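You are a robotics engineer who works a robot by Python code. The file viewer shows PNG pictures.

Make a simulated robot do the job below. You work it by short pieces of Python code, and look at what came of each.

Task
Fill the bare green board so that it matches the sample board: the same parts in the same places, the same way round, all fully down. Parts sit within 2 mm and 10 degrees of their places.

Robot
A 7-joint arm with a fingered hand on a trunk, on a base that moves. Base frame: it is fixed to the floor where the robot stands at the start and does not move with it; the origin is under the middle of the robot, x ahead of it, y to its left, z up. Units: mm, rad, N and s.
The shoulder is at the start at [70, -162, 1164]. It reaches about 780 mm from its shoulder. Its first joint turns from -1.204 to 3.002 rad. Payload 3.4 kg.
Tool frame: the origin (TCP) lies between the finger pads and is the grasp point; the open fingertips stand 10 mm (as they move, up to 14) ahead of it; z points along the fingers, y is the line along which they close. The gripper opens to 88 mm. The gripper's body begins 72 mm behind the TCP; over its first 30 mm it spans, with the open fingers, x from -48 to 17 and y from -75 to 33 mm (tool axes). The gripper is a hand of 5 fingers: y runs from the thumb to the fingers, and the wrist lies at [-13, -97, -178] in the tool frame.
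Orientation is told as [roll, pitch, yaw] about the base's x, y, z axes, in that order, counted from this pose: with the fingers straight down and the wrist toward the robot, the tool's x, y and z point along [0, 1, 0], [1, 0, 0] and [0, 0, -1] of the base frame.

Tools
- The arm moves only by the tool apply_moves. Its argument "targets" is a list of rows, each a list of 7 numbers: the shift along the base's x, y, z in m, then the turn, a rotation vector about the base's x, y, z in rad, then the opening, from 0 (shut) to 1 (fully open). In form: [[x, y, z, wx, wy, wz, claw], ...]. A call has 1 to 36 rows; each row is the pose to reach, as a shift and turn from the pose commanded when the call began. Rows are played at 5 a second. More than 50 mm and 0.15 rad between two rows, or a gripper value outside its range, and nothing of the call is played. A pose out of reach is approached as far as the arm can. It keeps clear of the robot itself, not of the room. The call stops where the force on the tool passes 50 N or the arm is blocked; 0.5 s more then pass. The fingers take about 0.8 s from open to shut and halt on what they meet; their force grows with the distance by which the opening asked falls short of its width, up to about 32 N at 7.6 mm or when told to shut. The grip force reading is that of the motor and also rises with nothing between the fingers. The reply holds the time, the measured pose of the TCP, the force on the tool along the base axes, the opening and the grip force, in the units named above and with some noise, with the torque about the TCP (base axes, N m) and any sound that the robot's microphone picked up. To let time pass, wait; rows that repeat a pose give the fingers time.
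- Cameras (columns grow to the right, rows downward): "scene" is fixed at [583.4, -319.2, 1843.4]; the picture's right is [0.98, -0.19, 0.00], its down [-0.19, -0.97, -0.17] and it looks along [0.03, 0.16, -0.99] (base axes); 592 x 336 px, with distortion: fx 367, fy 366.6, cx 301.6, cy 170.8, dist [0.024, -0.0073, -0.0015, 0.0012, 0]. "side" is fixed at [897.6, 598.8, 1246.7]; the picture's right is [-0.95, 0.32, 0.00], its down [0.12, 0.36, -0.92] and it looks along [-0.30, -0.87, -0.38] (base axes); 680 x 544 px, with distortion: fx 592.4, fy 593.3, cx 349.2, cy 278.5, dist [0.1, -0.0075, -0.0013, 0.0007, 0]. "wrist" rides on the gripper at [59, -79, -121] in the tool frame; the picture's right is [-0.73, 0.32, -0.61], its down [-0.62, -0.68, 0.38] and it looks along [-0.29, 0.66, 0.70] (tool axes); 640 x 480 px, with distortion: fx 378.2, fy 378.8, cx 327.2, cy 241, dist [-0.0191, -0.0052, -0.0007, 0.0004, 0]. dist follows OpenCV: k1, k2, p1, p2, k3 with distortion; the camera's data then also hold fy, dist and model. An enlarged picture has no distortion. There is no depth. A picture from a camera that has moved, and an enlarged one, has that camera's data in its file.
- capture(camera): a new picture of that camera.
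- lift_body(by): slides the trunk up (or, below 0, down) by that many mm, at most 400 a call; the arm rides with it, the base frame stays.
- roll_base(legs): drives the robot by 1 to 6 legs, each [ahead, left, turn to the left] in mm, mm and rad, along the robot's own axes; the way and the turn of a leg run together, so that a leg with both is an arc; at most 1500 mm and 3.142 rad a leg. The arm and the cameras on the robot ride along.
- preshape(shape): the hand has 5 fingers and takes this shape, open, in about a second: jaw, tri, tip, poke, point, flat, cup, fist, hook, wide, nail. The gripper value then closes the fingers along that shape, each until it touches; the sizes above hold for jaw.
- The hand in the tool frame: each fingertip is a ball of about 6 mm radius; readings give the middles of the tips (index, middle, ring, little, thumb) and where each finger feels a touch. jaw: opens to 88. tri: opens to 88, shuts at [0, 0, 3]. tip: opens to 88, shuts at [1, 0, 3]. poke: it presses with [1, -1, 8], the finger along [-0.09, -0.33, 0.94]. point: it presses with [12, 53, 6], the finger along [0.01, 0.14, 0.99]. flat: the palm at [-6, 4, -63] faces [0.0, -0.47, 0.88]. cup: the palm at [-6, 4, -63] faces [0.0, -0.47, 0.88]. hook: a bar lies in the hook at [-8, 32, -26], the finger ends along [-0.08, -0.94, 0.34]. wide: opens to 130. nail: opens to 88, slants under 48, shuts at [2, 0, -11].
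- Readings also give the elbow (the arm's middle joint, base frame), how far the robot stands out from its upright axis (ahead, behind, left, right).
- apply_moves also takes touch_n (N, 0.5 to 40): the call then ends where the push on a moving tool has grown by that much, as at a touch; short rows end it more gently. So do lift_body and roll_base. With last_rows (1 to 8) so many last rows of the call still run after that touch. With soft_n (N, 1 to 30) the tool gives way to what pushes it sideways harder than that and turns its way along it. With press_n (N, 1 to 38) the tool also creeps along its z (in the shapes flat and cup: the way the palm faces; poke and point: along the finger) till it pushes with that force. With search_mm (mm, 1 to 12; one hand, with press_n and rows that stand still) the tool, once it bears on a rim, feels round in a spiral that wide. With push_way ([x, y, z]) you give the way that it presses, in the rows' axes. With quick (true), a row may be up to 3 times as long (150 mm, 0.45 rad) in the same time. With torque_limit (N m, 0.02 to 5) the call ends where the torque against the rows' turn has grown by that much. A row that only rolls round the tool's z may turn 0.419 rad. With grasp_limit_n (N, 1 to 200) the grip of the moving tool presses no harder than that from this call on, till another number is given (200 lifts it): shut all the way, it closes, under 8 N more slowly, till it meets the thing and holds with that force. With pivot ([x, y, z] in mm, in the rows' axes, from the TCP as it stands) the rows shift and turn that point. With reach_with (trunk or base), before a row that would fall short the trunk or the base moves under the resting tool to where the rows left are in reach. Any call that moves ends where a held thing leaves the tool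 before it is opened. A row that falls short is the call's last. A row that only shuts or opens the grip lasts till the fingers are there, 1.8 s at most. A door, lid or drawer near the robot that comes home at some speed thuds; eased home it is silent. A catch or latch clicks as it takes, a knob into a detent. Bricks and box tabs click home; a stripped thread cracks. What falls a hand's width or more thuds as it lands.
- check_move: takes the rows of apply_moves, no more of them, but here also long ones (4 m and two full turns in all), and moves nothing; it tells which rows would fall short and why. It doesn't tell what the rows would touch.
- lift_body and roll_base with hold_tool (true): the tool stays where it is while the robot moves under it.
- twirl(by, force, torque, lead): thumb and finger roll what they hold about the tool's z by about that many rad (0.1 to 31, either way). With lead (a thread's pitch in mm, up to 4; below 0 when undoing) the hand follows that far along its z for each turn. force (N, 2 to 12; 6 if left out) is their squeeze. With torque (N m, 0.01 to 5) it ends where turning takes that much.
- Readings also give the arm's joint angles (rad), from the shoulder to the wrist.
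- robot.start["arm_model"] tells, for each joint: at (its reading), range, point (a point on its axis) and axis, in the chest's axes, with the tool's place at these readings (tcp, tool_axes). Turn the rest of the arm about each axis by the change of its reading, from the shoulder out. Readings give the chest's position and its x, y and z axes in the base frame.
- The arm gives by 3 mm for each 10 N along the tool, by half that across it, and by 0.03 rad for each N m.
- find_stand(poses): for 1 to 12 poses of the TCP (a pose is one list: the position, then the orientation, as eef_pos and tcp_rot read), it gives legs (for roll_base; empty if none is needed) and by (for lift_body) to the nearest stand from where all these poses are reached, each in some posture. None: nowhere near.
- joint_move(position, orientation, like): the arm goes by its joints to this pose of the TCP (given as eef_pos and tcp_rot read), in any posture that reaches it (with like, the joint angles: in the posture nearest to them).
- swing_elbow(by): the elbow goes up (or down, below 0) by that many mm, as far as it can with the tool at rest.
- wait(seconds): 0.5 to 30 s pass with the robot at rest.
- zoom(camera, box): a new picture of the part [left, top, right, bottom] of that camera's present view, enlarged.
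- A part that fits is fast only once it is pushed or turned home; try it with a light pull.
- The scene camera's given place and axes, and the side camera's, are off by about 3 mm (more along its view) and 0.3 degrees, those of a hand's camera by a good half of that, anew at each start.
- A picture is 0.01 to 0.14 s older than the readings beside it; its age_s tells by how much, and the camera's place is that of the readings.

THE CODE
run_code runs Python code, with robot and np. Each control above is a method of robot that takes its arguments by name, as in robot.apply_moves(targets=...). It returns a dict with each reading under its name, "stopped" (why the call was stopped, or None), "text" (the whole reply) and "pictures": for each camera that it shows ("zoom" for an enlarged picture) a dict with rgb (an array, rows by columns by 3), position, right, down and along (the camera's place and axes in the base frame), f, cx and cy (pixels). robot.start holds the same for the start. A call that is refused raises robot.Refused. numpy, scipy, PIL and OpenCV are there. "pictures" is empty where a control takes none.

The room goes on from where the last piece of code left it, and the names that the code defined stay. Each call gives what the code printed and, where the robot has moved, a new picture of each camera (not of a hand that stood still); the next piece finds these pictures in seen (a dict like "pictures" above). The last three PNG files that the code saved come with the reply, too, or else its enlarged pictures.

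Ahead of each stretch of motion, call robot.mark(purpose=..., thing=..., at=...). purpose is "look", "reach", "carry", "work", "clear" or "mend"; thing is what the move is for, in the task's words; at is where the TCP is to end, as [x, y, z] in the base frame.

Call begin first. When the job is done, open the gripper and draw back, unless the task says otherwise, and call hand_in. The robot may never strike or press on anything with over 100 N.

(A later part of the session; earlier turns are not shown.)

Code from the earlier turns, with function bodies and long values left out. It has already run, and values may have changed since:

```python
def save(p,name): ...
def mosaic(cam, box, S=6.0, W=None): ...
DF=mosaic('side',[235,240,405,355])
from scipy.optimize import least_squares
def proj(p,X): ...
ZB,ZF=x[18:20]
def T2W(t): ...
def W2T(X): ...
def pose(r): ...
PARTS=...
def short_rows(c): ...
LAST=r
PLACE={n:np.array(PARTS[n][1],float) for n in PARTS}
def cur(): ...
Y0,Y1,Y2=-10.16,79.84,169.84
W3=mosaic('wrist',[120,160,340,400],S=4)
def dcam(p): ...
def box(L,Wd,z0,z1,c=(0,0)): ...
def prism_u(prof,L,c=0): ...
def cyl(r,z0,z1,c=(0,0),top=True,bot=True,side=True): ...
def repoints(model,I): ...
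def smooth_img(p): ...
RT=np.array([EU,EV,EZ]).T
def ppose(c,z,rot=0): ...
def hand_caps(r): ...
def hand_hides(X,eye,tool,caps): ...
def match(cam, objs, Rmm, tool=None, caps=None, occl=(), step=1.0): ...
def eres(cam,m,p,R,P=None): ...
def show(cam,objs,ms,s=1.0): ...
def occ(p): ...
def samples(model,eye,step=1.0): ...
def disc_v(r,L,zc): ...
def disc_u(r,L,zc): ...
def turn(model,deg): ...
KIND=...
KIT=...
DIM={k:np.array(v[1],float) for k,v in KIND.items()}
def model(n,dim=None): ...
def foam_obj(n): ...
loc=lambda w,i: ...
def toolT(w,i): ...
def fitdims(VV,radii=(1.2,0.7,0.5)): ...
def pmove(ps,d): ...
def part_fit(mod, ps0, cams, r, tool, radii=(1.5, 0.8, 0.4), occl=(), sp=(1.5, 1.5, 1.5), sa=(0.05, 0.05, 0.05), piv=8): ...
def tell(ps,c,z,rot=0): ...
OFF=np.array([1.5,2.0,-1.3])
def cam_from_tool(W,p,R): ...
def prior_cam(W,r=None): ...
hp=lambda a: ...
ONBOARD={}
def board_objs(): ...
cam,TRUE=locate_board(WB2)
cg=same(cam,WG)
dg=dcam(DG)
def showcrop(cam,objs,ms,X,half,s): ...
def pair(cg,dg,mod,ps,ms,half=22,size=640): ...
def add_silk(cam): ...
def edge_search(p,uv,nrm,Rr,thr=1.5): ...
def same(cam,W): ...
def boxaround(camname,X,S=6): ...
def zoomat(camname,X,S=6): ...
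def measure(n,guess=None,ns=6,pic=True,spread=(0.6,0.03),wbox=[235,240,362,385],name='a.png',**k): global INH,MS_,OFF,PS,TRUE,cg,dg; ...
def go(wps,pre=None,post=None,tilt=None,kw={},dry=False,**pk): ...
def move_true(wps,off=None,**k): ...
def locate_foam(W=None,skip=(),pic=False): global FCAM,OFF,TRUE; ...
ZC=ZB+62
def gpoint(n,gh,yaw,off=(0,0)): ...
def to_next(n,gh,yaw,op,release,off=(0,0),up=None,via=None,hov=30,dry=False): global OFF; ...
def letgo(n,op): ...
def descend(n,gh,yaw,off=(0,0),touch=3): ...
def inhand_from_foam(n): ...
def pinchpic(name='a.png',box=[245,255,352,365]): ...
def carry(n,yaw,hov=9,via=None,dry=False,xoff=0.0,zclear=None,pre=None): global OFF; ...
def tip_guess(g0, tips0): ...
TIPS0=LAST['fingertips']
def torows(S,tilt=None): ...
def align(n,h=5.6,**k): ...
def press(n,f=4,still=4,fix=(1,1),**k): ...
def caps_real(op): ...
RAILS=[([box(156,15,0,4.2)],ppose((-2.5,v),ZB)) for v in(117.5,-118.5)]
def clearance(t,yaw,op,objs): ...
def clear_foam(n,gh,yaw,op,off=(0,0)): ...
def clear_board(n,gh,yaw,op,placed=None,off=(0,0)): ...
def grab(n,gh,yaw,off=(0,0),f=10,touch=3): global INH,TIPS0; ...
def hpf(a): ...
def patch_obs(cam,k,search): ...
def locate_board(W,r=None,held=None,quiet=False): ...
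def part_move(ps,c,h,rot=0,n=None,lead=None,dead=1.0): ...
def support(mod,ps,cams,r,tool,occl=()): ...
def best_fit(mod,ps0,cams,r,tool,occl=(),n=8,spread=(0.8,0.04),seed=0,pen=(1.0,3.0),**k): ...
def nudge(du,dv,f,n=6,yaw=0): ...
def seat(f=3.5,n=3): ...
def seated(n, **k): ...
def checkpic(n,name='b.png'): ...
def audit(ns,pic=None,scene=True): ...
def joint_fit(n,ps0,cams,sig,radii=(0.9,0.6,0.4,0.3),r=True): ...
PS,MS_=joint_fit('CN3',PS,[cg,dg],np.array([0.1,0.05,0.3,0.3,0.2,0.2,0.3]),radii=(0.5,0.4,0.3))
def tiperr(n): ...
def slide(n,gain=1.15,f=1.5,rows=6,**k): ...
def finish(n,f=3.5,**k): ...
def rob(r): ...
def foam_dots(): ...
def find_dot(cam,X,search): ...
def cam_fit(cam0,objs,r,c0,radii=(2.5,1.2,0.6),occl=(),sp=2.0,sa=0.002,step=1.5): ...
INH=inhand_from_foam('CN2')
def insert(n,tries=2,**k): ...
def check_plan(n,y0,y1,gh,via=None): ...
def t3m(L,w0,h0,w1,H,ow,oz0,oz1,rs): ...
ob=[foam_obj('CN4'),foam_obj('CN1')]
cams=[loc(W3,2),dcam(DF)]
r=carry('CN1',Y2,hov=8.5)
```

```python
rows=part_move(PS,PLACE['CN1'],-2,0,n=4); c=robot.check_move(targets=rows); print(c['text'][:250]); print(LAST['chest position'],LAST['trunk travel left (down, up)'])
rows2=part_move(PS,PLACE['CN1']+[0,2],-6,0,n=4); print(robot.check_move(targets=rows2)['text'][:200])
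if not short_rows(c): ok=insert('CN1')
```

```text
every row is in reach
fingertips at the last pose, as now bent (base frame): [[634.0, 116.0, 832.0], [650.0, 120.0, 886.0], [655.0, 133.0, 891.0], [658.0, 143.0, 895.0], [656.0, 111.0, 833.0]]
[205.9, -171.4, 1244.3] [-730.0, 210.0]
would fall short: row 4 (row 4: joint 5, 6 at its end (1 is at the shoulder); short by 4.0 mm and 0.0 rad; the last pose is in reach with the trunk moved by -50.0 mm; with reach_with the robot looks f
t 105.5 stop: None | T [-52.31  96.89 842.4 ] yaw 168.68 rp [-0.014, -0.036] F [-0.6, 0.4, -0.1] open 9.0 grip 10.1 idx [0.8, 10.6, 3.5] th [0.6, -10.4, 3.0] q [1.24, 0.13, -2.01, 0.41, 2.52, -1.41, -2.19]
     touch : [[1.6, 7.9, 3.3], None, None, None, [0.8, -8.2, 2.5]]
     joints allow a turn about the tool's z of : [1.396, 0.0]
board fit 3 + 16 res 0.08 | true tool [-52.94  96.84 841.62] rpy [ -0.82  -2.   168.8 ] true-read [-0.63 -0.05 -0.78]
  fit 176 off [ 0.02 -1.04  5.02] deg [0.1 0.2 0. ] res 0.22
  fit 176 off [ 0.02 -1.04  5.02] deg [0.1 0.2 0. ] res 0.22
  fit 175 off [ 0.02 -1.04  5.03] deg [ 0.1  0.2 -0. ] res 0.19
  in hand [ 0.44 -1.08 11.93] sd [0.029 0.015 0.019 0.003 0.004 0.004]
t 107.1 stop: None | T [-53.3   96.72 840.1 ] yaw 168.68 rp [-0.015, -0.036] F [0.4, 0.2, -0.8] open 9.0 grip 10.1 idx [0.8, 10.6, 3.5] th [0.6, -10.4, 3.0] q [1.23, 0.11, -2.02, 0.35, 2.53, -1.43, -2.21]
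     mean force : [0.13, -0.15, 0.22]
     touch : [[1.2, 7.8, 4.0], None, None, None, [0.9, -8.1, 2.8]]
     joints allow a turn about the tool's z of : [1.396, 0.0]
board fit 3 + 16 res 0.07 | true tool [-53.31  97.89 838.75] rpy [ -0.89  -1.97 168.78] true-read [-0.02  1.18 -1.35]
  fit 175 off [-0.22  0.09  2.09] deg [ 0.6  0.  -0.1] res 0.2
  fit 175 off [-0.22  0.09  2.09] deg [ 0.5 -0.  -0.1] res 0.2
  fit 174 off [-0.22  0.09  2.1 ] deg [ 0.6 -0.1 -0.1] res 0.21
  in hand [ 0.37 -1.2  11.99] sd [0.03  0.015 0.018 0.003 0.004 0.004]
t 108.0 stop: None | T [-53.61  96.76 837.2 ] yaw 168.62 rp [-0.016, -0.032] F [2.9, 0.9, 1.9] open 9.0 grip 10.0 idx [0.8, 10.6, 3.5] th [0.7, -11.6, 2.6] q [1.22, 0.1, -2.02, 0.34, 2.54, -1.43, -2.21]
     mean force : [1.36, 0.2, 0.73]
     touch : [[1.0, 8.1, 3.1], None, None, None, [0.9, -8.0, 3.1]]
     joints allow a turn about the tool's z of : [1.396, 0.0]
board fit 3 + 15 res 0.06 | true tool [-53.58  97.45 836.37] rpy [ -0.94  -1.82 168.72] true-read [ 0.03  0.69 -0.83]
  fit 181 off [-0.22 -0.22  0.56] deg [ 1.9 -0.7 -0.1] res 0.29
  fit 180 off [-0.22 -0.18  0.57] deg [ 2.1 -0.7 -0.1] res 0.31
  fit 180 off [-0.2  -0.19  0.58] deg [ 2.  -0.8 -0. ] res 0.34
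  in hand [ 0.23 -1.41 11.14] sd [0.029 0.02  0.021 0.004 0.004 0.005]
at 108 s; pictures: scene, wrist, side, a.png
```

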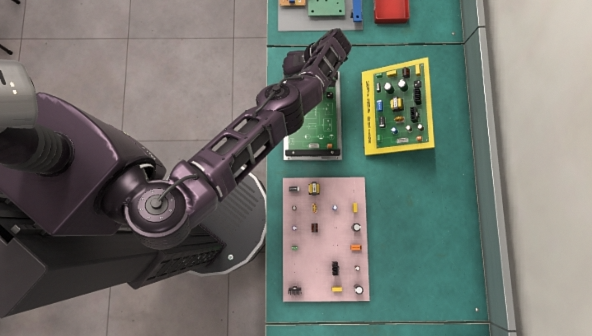

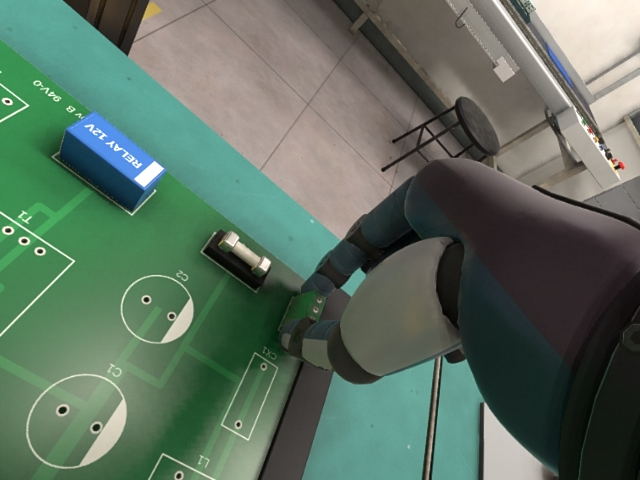

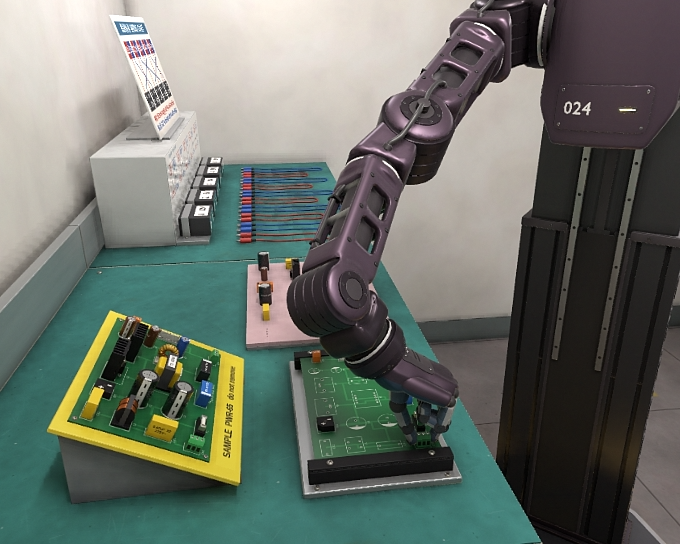

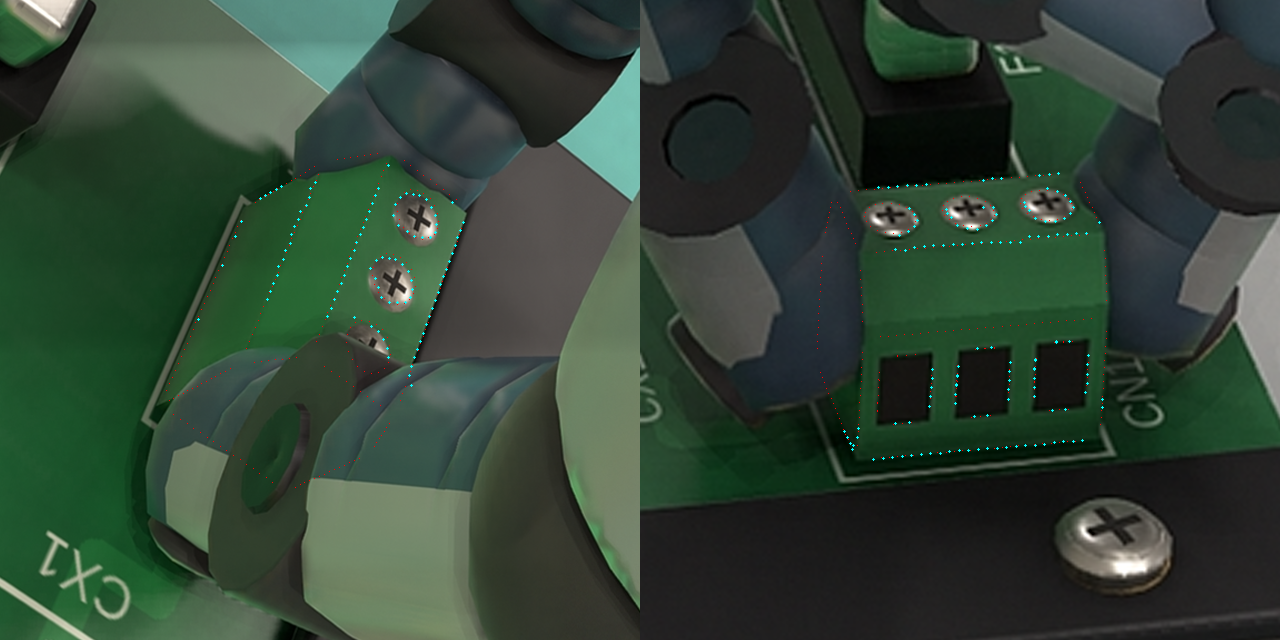

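```python
letgo('CN1',24); ps=seated('CN1',pen=(0.8,2.5))
print(check_plan('CN4',Y2,Y1,9.3),clear_foam('CN4',9.3,Y2,27),clear_board('CN4',9.3,Y1,23))
```

```text
t 109.5 stop: None | T [-53.88  96.   836.7 ] yaw 168.74 rp [-0.014, -0.035] F [-0.6, 0.3, 1.2] open 25.9 grip 0.3 idx [-0.2, 18.2, 4.5] th [0.3, -18.6, 2.5] q [1.22, 0.1, -2.02, 0.34, 2.54, -1.43, -2.21]
     mean force : [0.58, 0.02, 0.88]
     joints allow a turn about the tool's z of : [1.396, 0.0]
board fit 3 + 13 res 0.08 | true tool [-54.56  96.72 835.59] rpy [ -0.85  -1.98 168.81] true-read [-0.68  0.72 -1.11]
  fit 66 off [0.23 1.01 0.03] deg [ 2.5 -0.7  0.6] res 0.26
  fit 46 off [ 1.5  -1.76  0.47] deg [-5.5 -2.2 -1.1] res 0.79
  fit 18 off [-0.65 -0.11  0.01] deg [0.8 0.5 0.6] res 0.0
  in hand [-1.77 -2.84 10.87] sd [0.576 1.042 0.953 0.045 0.022 0.014]
every row is in reach
fingertips at the last pose, as now be [(26.7, 'CP'), (38.9, 'L1'), (64.4, 'D5')] [(1.7, 'rail-'), (40.8, 'K1'), (41.2, 'CN3')]
at 109 s; pictures: scene, wrist, side, a.png
```

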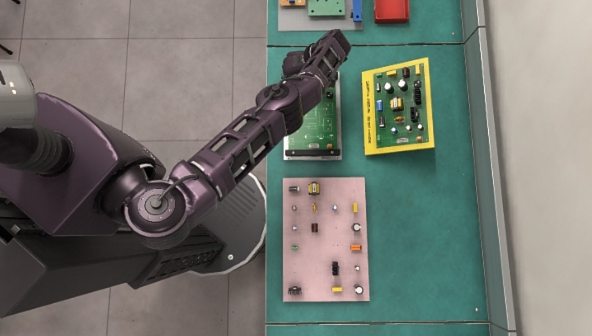

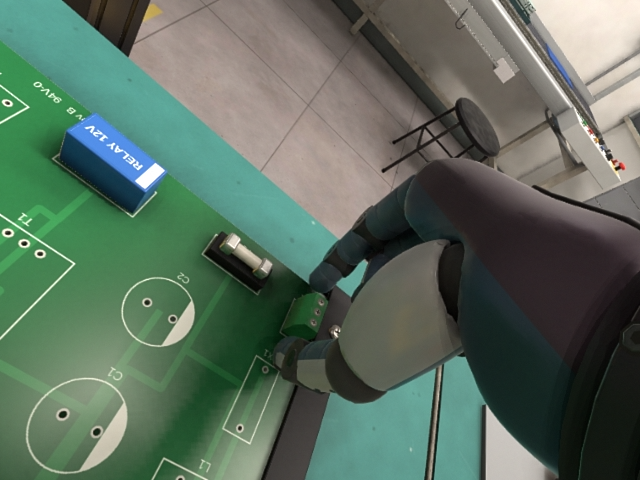

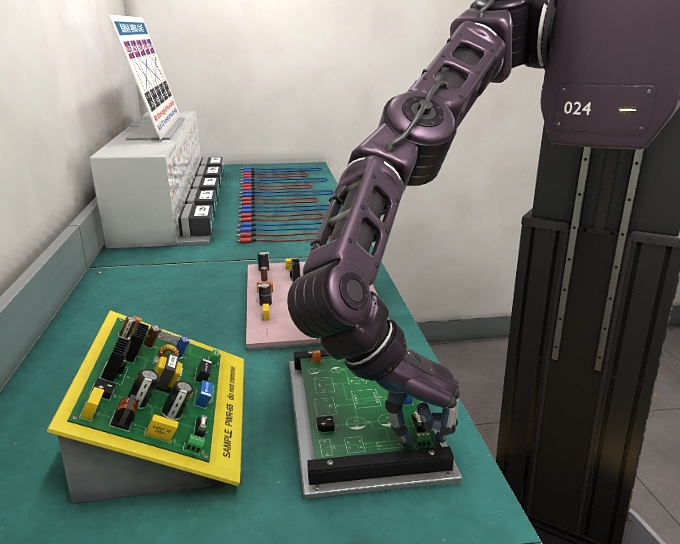

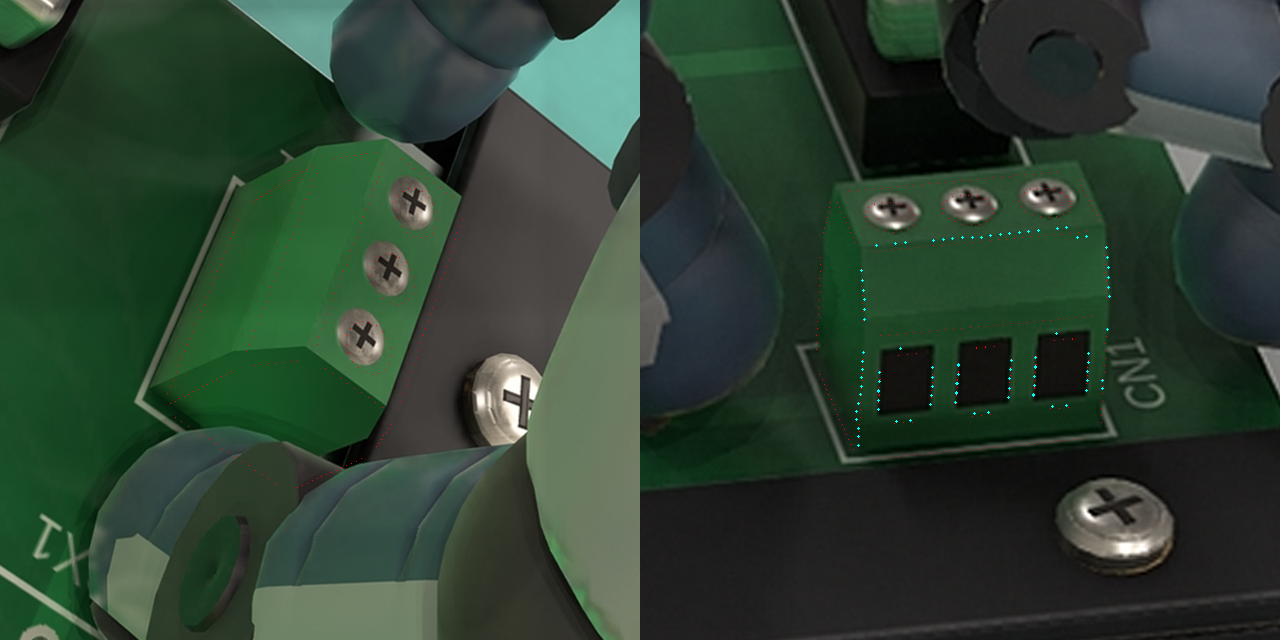

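```python
def board_objs(skip=None): return [(model(n),ppose(PLACE[n],ZB,PARTS[n][2])) for n in ONBOARD if n!=skip]
def measure(n,guess=None,ns=6,pic=True,spread=(0.6,0.03),wbox=[235,240,362,385],name='a.png',**k):
    global TRUE,INH,cg,dg,PS,OFF,MS_,BCAM
    mod=model(n); p,R=pose(LAST); gi=guess or INH; held=(mod,(p+RT@OFF+R@gi[0],R@gi[1]))
    W=mosaic('wrist',[0,0,520,480],S=3.2); cam,TRUE=locate_board(W,held=held); OFF=W2T(TRUE[0])-W2T(p); BCAM=cam
    ps0=(TRUE[0]+TRUE[1]@gi[0],TRUE[1]@gi[1]); cg=add_silk(same(cam,mosaic('wrist',wbox,S=6))); dg=add_silk(dcam(zoomat('side',ps0[0]+[0,0,8])))
    out=best_fit(mod,ps0,[cg,dg],LAST,TRUE,occl=board_objs(n)+RAILS,n=ns,spread=spread,**k)
    for o in out[:2]: e,a=tell(o[1],PLACE[n],ZB,PARTS[n][2]); print('  fit',round(o[0]),'off',e.round(2),'deg',a.round(1),'res',round(o[4],2))
    PS,MS_=out[0][1:3]; INH=(TRUE[1].T@(PS[0]-TRUE[0]),TRUE[1].T@PS[1]); print('  in hand',INH[0].round(2),'sd',out[0][3].round(3))
    if pic: save(pair(cg,dg,mod,PS,MS_,half=max(20,PARTS[n][3]*0.9)),name)
    return PS
ps=seated('CN1',pen=(0.8,2.5),pic=False)
def wrist_audit(n,name=None):
    uv=proj(dict(BCAM,f=378.2,cx=327.2,cy=241),T2W([*PLACE[n],ZB+PARTS[n][3]/2])); c_=same(BCAM,mosaic('wrist',[uv[0]-60,uv[1]-55,uv[0]+60,uv[1]+55],S=6)); d_=dcam(zoomat('side',T2W([*PLACE[n],ZB+8])))
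    o=best_fit(model(n),ppose(PLACE[n],ZB,PARTS[n][2]),[c_,d_],LAST,TRUE,occl=board_objs(n)+RAILS,n=5,spread=(0.4,0.01),pen=(1,3))[0]; print(n,tell(o[1],PLACE[n],ZB,PARTS[n][2]))
    if name: save(pair(c_,d_,model(n),o[1],[None,None],half=20),name)
wrist_audit('F1','b.png'); wrist_audit('K1')
r=to_next('CN4',10.2,Y2,27,24)
if r: ok=grab('CN4',10.2,Y2)
```

```text
board fit 7 + 20 res 0.05 | true tool [-54.56  96.7  835.63] rpy [ -0.85  -1.99 168.83] true-read [-0.68  0.7  -1.07]
  fit 292 off [-0.21 -0.31  0.07] deg [-0.2 -0.3 -0.1] res 0.24
  fit 292 off [-0.21 -0.31  0.07] deg [-0.2 -0.3 -0.1] res 0.23
  in hand [-0.47 -2.42 10.87] sd [0.013 0.018 0.018 0.003 0.002 0.002]
F1 (array([ 0.604, -0.245,  0.292]), array([ 0.684, -4.479, -0.362]))
K1 (array([-0.274,  0.247,  0.248]), array([-0.238,  1.31 , -0.718]))
16 rows
t 113.7 stop: None | T [ -56.59 -384.92  855.6 ] yaw 169.82 rp [-0.002, 0.005] F [-0.4, -1.6, -0.4] open 26.3 grip 0.0 idx [-0.3, 19.3, 4.4] th [0.4, -20.1, 1.9] q [1.33, 1.69, -2.21, 1.92, 1.91, -1.09, -2.32]
     joints allow a turn about the tool's z of : [3.142, -1.222]
foam fit [-0.79 -0.35  0.12  0.48 -0.09  2.61] res 0.38 (330, 7) | true tool [ -56.16 -383.55  854.55] rpy [ -0.14   0.29 169.97] true-read [ 0.43  1.37 -1.05]
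5 rows
t 115.4 stop: None | T [ -58.16 -384.08  825.  ] yaw 169.88 rp [-0.001, -0.003] F [-0.3, 0.1, 0.4] open 26.3 grip 0.0 idx [-0.3, 19.3, 4.4] th [0.4, -20.1, 1.9] q [1.27, 1.59, -2.27, 1.83, 1.98, -0.97, -2.39]
     joints allow a turn about the tool's z of : [1.571, -1.745]
foam fit [ 0.65 -0.44  0.85  1.83  0.68  1.71] res 0.55 (291, 7) | true tool [ -57.24 -382.96  824.98] rpy [ -0.15  -0.23 169.98] true-read [ 0.93  1.12 -0.02]
grasp error in tool axes [-0.37  0.51 -0.61]
t 116.8 stop: None | T [ -58.26 -384.1   824.9 ] yaw 169.88 rp [-0.001, -0.005] F [-1.7, 0.4, 0.3] open 10.4 grip 10.5 idx [-0.6, 10.3, 3.6] th [-0.1, -12.4, 1.7] q [1.27, 1.58, -2.27, 1.83, 1.98, -0.97, -2.4]
     mean force : [-0.87, -0.11, 0.37]
     touch : [[0.7, 7.5, 3.8], None, None, None, [-0.2, -8.6, 1.8]]
     joints allow a turn about the tool's z of : [1.571, -1.745]
at 117 s; pictures: scene, wrist, side, b.png, f.png, a.png
```

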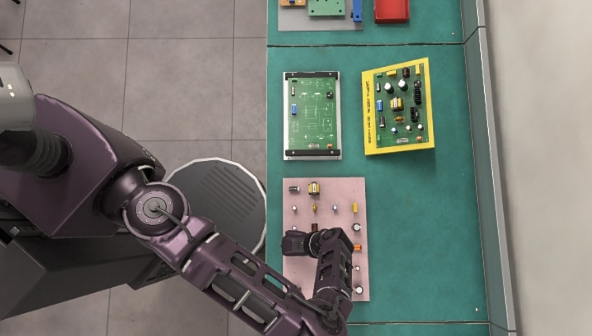

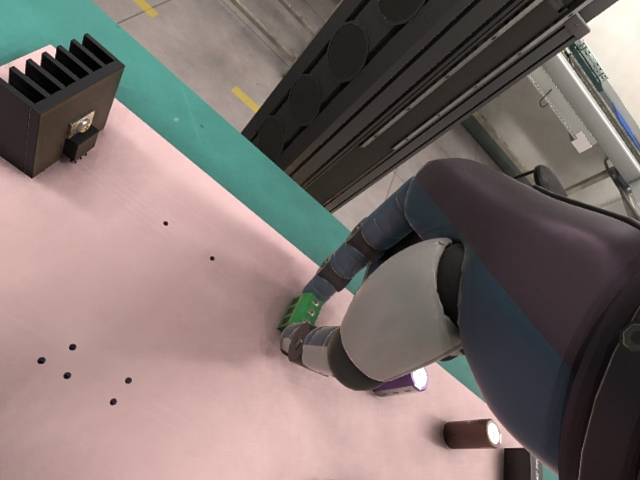

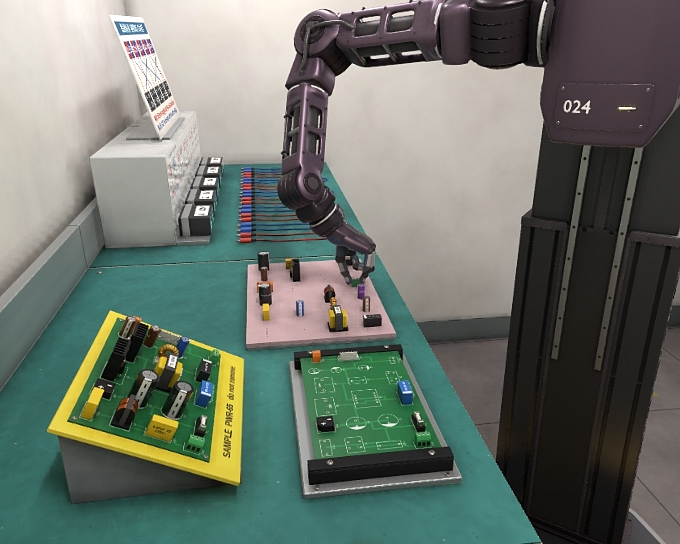

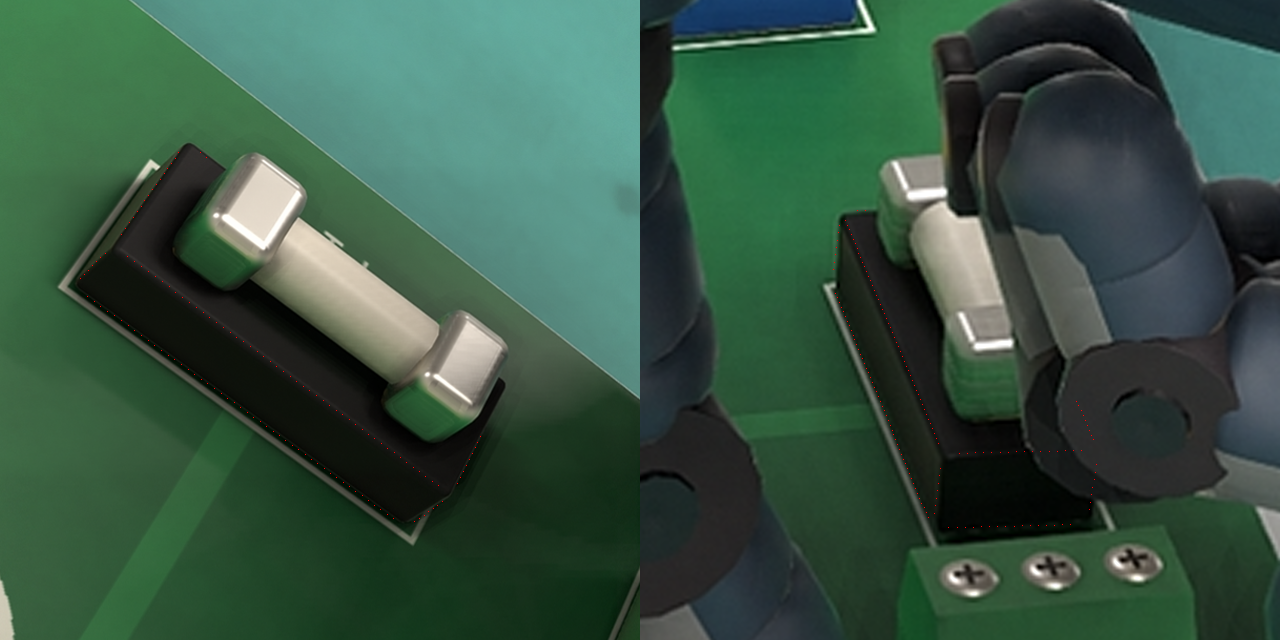

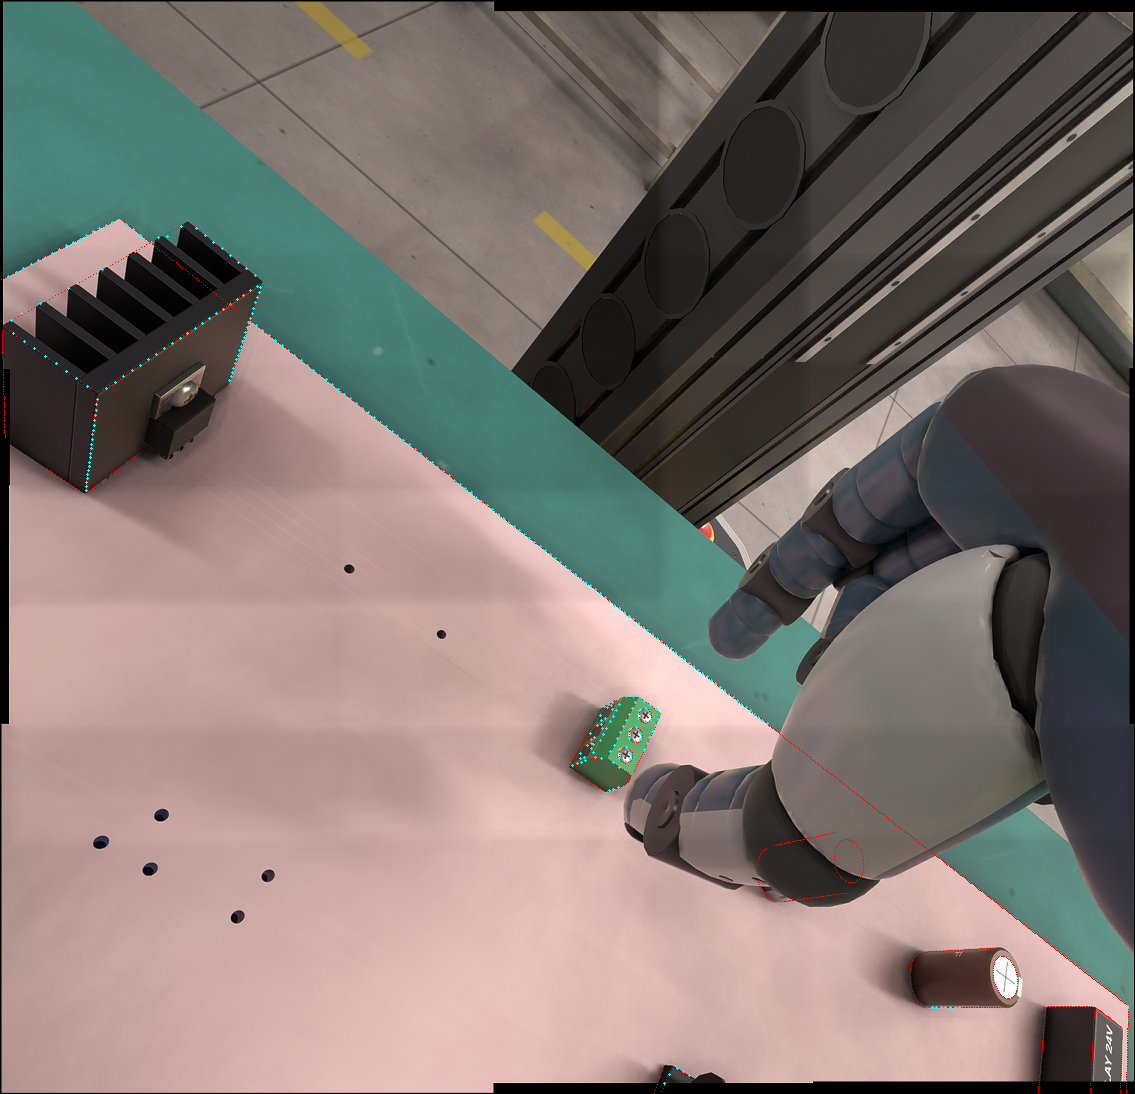

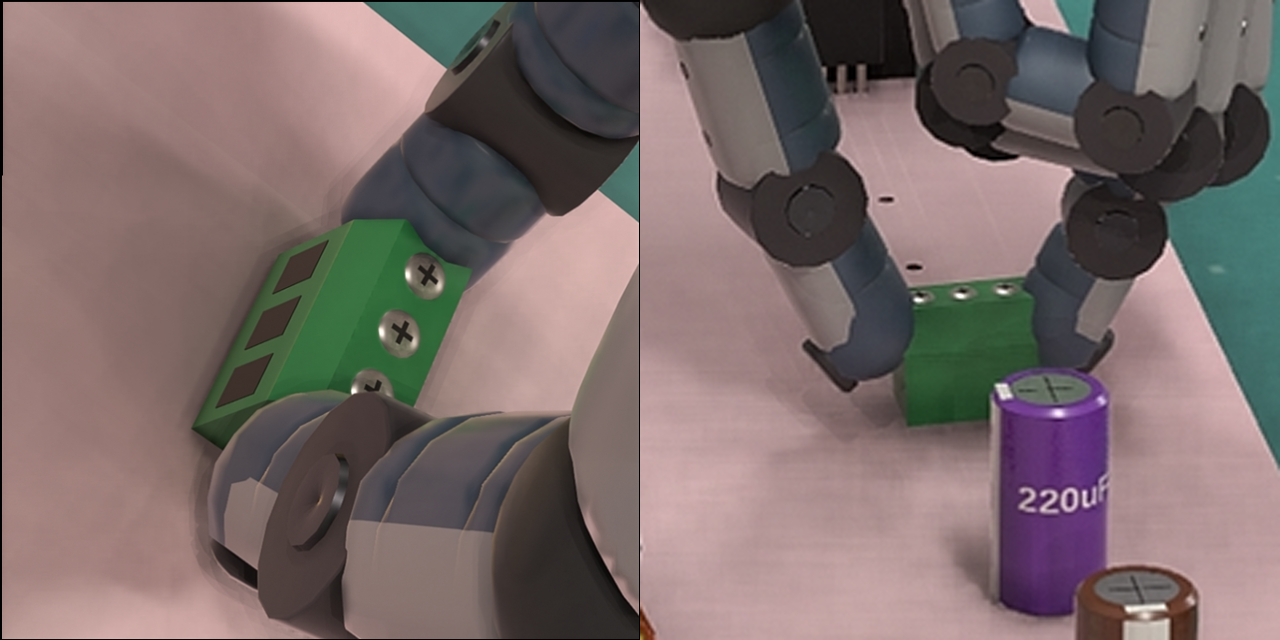

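```python
r=carry('CN4',Y1,hov=8.5)
if r: ps=measure('CN4',tip_guess(INH,TIPS0),ns=8)
```

```text
17 rows
t 120.9 stop: None | T [-59.66 -86.58 846.7 ] yaw 79.58 rp [0.004, 0.002] F [0.3, 0.3, 0.1] open 10.3 grip 9.8 idx [0.4, 8.6, 4.0] th [-0.1, -12.4, 1.7] q [0.98, 1.18, -1.75, 2.09, 0.47, -0.54, 0.75]
     touch : [[1.0, 6.0, 3.7], None, None, None, [-0.4, -9.9, 2.2]]
     joints allow a turn about the tool's z of : [0.873, -0.349]
board fit 1 + 20 res 0.03 | true tool [-59.2  -84.54 845.98] rpy [ 0.19  0.15 79.77] true-read [ 0.46  2.04 -0.72]
  fit 135 off [ 1.52 -1.96  7.93] deg [-0.   0.2  0.3] res 0.32
  fit 91 off [ 1.4  -0.76  8.2 ] deg [5.4 0.1 3.1] res 0.75
  in hand [ 0.53 -2.79 13.44] sd [0.026 0.04  0.051 0.007 0.004 0.003]
at 121 s; pictures: scene, wrist, side, a.png
```

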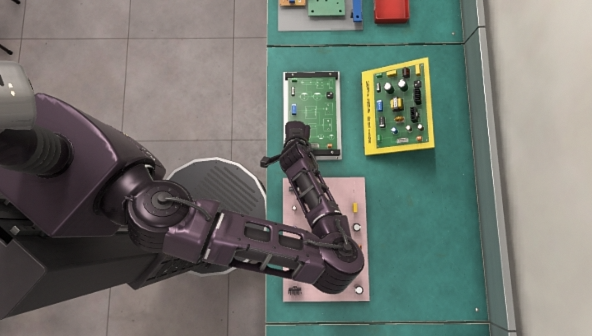

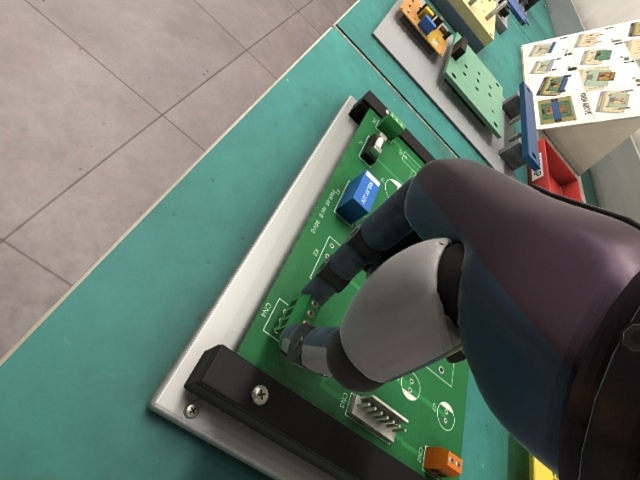

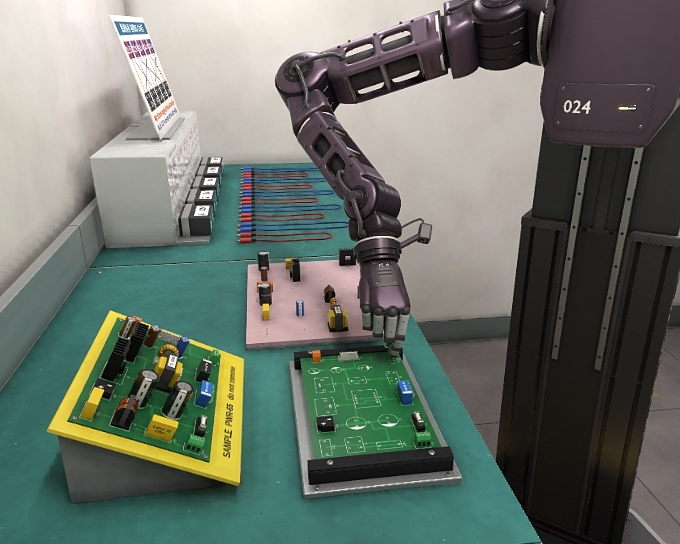

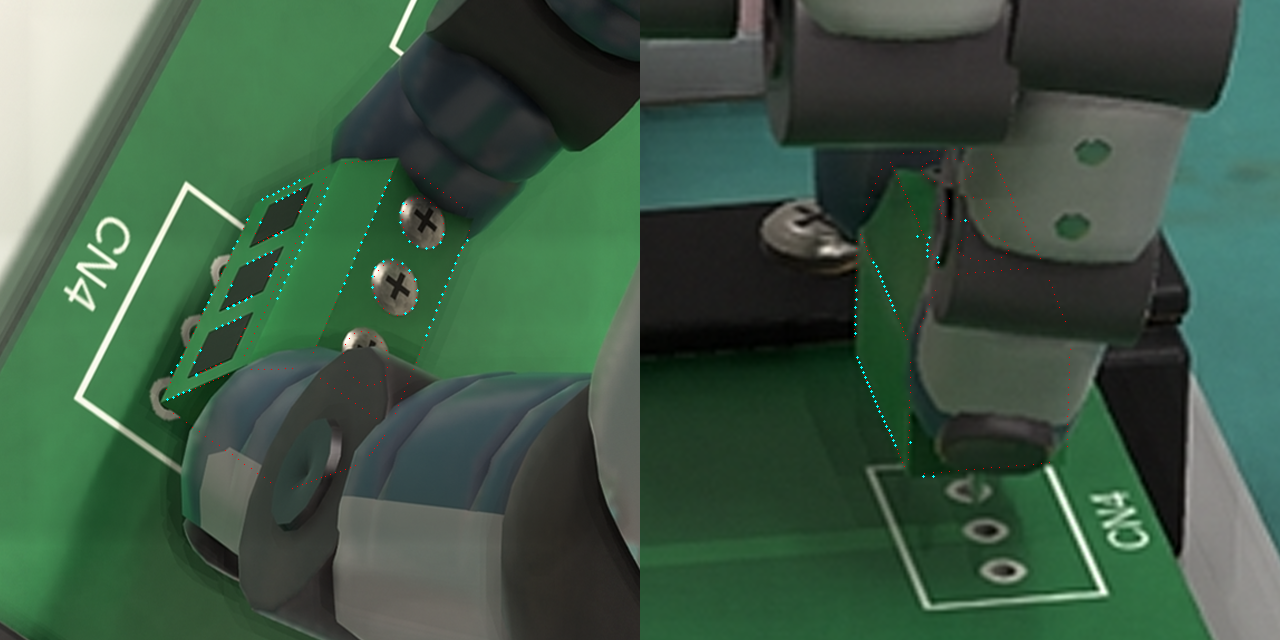

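```python
ok=insert('CN4')
```

```text
t 121.7 stop: None | T [-61.94 -83.54 844.7 ] yaw 79.58 rp [0.004, 0.002] F [0.2, 0.1, -0.5] open 10.3 grip 9.7 idx [0.4, 8.6, 4.0] th [-0.1, -12.4, 1.7] q [0.97, 1.16, -1.75, 2.09, 0.46, -0.55, 0.76]
     touch : [[1.0, 5.8, 4.2], None, None, None, [0.3, -10.2, 1.7]]
     joints allow a turn about the tool's z of : [0.873, -0.349]
board fit 0 + 18 res 0.03 | true tool [-60.73 -82.15 843.67] rpy [ 0.19  0.16 79.76] true-read [ 1.2   1.39 -1.03]
  fit 148 off [0.01 0.44 5.58] deg [-0.1  0.2  0.3] res 0.33
  fit 147 off [0.01 0.44 5.56] deg [-0.1  0.2  0.3] res 0.34
  in hand [ 0.51 -2.78 13.47] sd [0.027 0.039 0.051 0.007 0.003 0.003]
t 123.3 stop: None | T [-61.82 -84.73 840.  ] yaw 79.58 rp [0.004, 0.002] F [-0.6, 0.4, 0.4] open 10.3 grip 10.2 idx [0.4, 8.6, 4.0] th [-0.1, -12.4, 1.7] q [0.96, 1.16, -1.74, 2.08, 0.45, -0.54, 0.77]
     mean force : [-0.15, -0.01, 0.16]
     touch : [[0.8, 6.4, 3.7], None, None, None, [0.6, -10.9, 2.6]]
     joints allow a turn about the tool's z of : [0.873, -0.349]
board fit 0 + 15 res 0.02 | true tool [-60.98 -82.49 839.82] rpy [ 0.18  0.14 79.78] true-read [ 0.84  2.24 -0.18]
  fit 153 off [-0.28 -0.01  1.79] deg [-0.5  0.3  0.2] res 0.37
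  fit 153 off [-0.28 -0.02  1.8 ] deg [-0.4  0.2  0.3] res 0.33
  in hand [ 0.55 -2.89 13.41] sd [0.028 0.042 0.054 0.008 0.003 0.003]
t 124.2 stop: None | T [-61.98 -84.97 837.9 ] yaw 79.58 rp [0.004, 0.001] F [0.4, -0.4, 3.2] open 10.4 grip 10.3 idx [0.4, 8.6, 4.0] th [-0.1, -12.4, 1.7] q [0.95, 1.15, -1.74, 2.07, 0.44, -0.53, 0.77]
     mean force : [0.5, -0.63, 1.37]
     touch : [[0.9, 6.3, 3.9], None, None, None, [-0.3, -10.2, 1.7]]
     joints allow a turn about the tool's z of : [0.873, -0.349]
board fit 0 + 15 res 0.02 | true tool [-61.27 -82.32 837.57] rpy [ 0.17  0.04 79.82] true-read [ 0.71  2.65 -0.33]
  fit 106 off [-0.6  -0.42  1.02] deg [-0.1 -0.3  0.3] res 0.65
  fit 106 off [-0.23  0.21  0.18] deg [ 0.3 -0.3  0.5] res 0.4
  in hand [ 0.59 -3.49 11.93] sd [0.065 0.073 0.111 0.009 0.006 0.005]
at 124 s; pictures: scene, wrist, side, a.png
```

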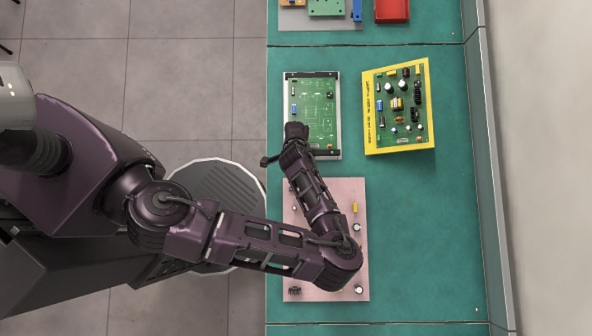

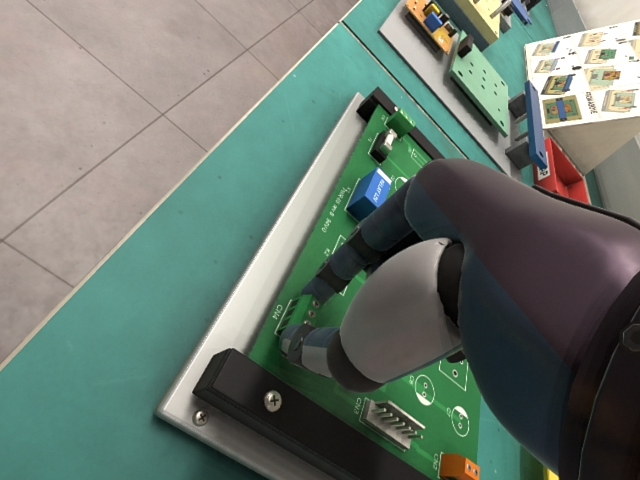

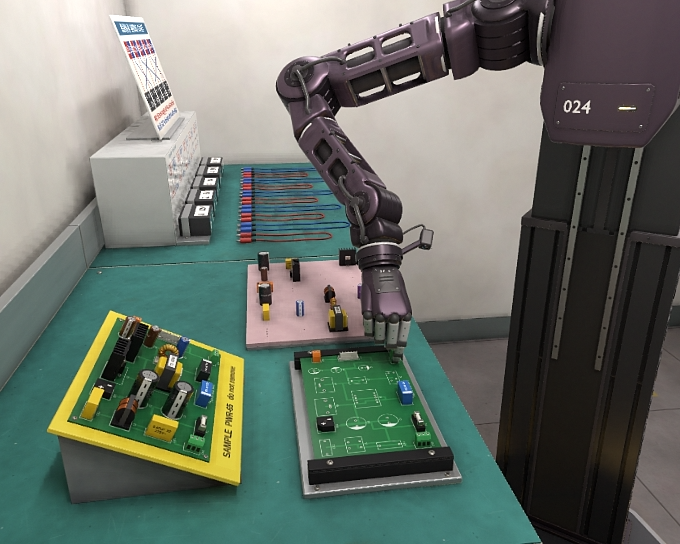

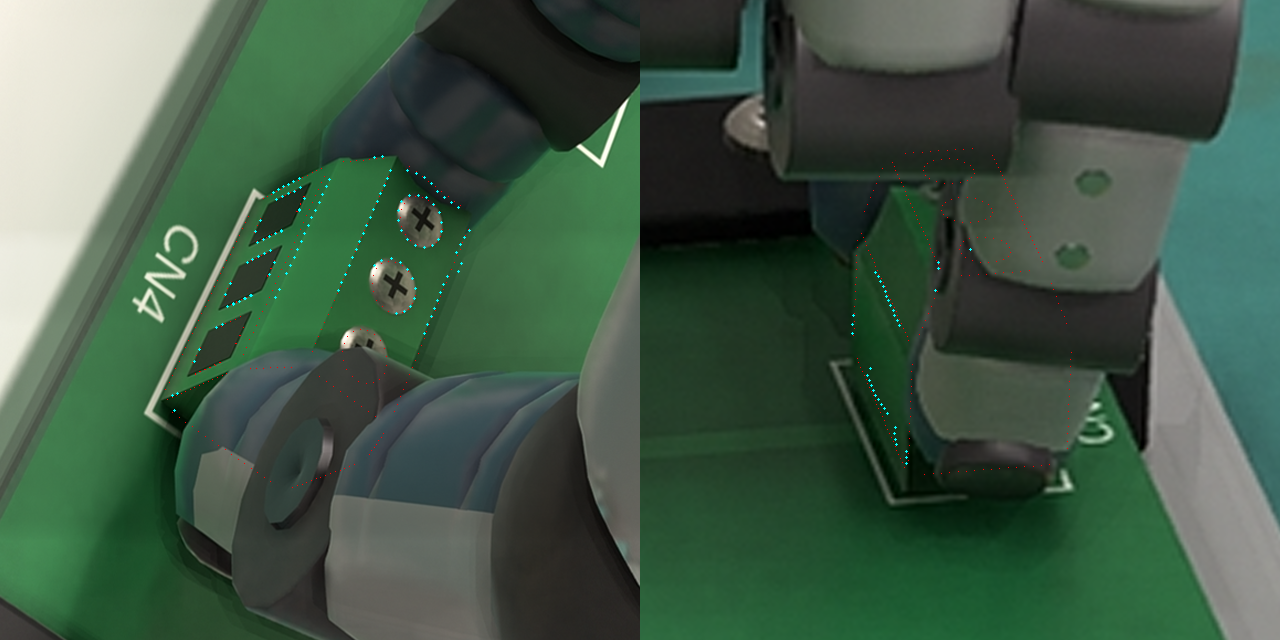

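```python
placed=list(ONBOARD)+['CN4']
for n,gh,w,ys in [('K2',11,13,(Y1,Y0)),('K2',11,29,(Y2,Y1)),('CX1',13,10,(Y1,Y1)),('CX1',13,26,(Y0,Y0)),('CX1',13,26,(Y2,Y2)),('CX2',13,10,(Y0,Y0)),('CX2',13,26,(Y1,Y1)),('CX2',13,10,(Y2,Y2)),('L1',16,24,(Y1,Y1)),('L1',14,18,(Y0,Y0))]:
    extra={'CX2':['CX1'],'L1':['CX1','CX2']}.get(n,[])
    print(n,w,ys,check_plan(n,*ys,gh)[:70].replace('\n',' '),'\n    ',clear_foam(n,gh,ys[0],w+11),clear_board(n,gh,ys[1],w+7,placed+extra))
```

```text
K2 13 (79.84, -10.16) every row is in reach fingertips at the last pose, as now be 
     [(11.7, 'C7'), (19.5, 'T1'), (43.2, 'L2')] [(27.0, 'K1'), (29.0, 'CN4'), (40.8, 'CN3')]
K2 29 (169.84, 79.84) every row is in reach fingertips at the last pose, as now be 
     [(1.3, 'T1'), (37.3, 'L2'), (46.5, 'C7')] [(-0.6, 'K1'), (3.9, 'CN4'), (35.6, 'rail-')]
CX1 10 (79.84, 79.84) every row is in reach fingertips at the last pose, as now be 
     [(-1.5, 'D5'), (19.8, 'C1'), (38.1, 'C8')] [(2.9, 'rail+'), (21.8, 'CN1'), (29.7, 'F1')]
CX1 26 (-10.16, -10.16) every row is in reach fingertips at the last pose, as now be 
     [(4.2, 'C1'), (32.4, 'D5'), (42.2, 'C8')] [(-3.1, 'CN1'), (12.3, 'rail+'), (15.4, 'F1')]
CX1 26 (169.84, 169.84) row 9, 10 (row 9: joint 5, 6 at its end (1 is at the shoulder); short  
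     [(5.4, 'C1'), (15.0, 'D5'), (45.0, 'C8')] [(-1.9, 'CN1'), (12.3, 'rail+'), (14.6, 'F1')]
CX2 10 (-10.16, -10.16) every row is in reach fingertips at the last pose, as now be 
     [(14.7, 'C9'), (19.0, 'C2'), (63.5, 'L2')] [(17.8, 'rail+'), (19.9, 'BR1'), (24.0, 'CX1')]
CX2 26 (79.84, 79.84) every row is in reach fingertips at the last pose, as now be 
     [(3.4, 'C2'), (47.7, 'C9'), (63.6, 'RO')] [(-1.0, 'BR1'), (2.3, 'rail+'), (51.0, 'CX1')]
CX2 10 (169.84, 169.84) row 8, 9, 10 (row 8: joint 5, 6 at its end (1 is at the shoulder); sho 
     [(14.3, 'C9'), (38.8, 'C2'), (64.9, 'L2')] [(17.8, 'rail+'), (20.4, 'BR1'), (24.6, 'CX1')]
L1 24 (79.84, 79.84) every row is in reach fingertips at the last pose, as now be 
     [(4.0, 'L2'), (39.7, 'C9'), (44.5, 'C7')] [(5.5, 'rail+'), (13.5, 'BR1'), (20.4, 'CX1')]
L1 18 (-10.16, -10.16) row 6, 7, 8 (row 6: joint 6 at its end (1 is at the shoulder); short b 
     [(13.2, 'CP'), (37.3, 'L2'), (42.7, 'C9')] [(-4.4, 'CX1'), (-2.7, 'CX2'), (18.2, 'rail+')]
at 124 s; pictures: scene, wrist, side
```

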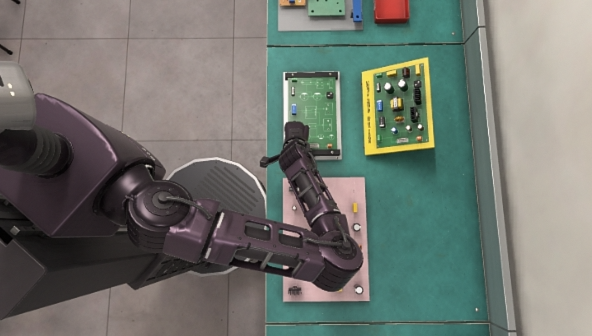

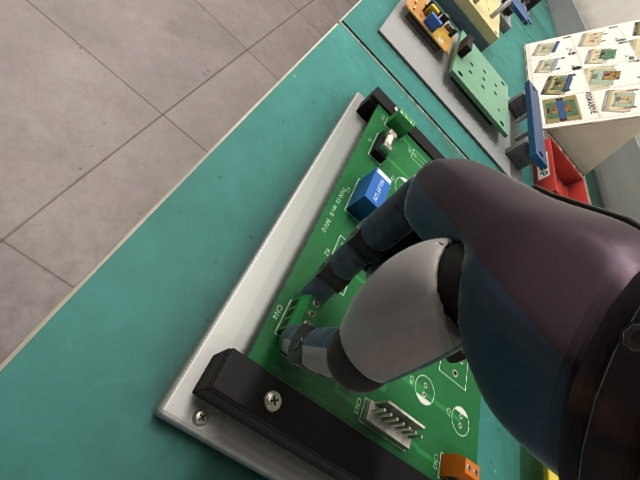

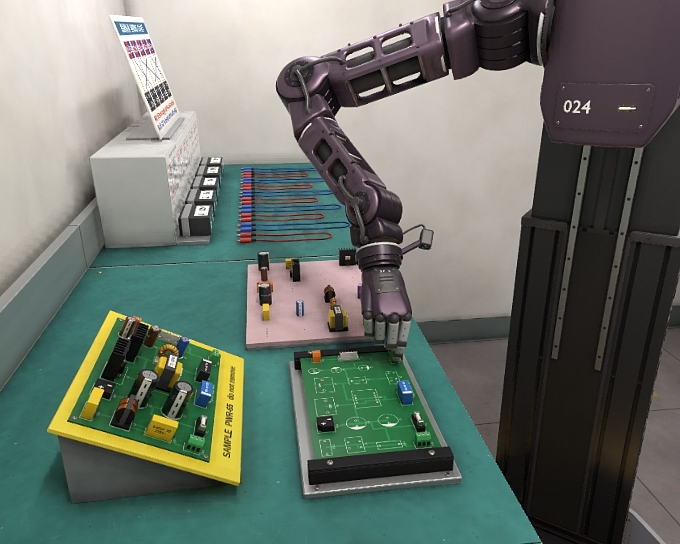

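```python
letgo('CN4',23)
r=to_next('K2',11,Y1,24,23,up=ZB+50)
if r: ok=grab('K2',11,Y1)
```

```text
t 125.9 stop: None | T [-63.82 -83.77 838.4 ] yaw 79.58 rp [0.004, 0.002] F [0.0, -0.2, -0.7] open 24.2 grip 0.0 idx [-0.4, 17.5, 3.0] th [-0.3, -18.2, 2.0] q [0.94, 1.15, -1.74, 2.07, 0.44, -0.53, 0.77]
     mean force : [0.17, -0.08, 0.76]
     joints allow a turn about the tool's z of : [0.873, -0.349]
8 rows
t 127.9 stop: None | T [ -56.36 -225.17  853.7 ] yaw 80.1 rp [0.004, 0.0] F [-0.3, 0.2, -0.8] open 24.6 grip 0.1 idx [-0.4, 17.5, 3.0] th [0.7, -19.5, 2.3] q [0.85, 1.58, -1.85, 2.22, 0.18, -0.24, 0.83]
     joints allow a turn about the tool's z of : [0.0, 0.0]
foam fit [-0.56  0.24  1.03  2.3  -1.65  2.29] res 0.13 (321, 2) | true tool [ -55.7  -222.59  853.8 ] rpy [ 0.16 -0.15 80.23] true-read [0.67 2.58 0.1 ]
4 rows
t 129.5 stop: None | T [ -57.92 -223.32  825.7 ] yaw 79.81 rp [-0.005, -0.004] F [0.1, -0.4, -0.4] open 24.6 grip 0.0 idx [-0.4, 17.5, 3.0] th [0.7, -19.5, 2.3] q [0.76, 1.5, -1.84, 2.13, -0.16, -0.25, 1.15]
     joints allow a turn about the tool's z of : [1.222, 0.0]
foam fit [ 1.45 -0.94 -1.16 -0.32  0.5  -0.21] res 0.16 (299, 0) | true tool [ -55.69 -221.47  824.59] rpy [-0.26 -0.21 79.8 ] true-read [ 2.22  1.84 -1.11]
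grasp error in tool axes [-0.63 -0.55  0.57]
t 131.2 stop: None | T [ -55.58 -222.19  825.8 ] yaw 79.81 rp [-0.005, -0.004] F [0.8, 2.1, 0.0] open 7.7 grip 10.1 idx [1.3, 9.2, 4.1] th [0.2, -11.2, 2.8] q [0.76, 1.5, -1.83, 2.13, -0.16, -0.25, 1.15]
     mean force : [0.34, 1.14, 0.06]
     touch : [[1.4, 5.5, 3.8], None, None, None, [0.3, -6.8, 2.4]]
     joints allow a turn about the tool's z of : [1.222, 0.0]
at 131 s; pictures: scene, wrist, side, f.png, a.png
```

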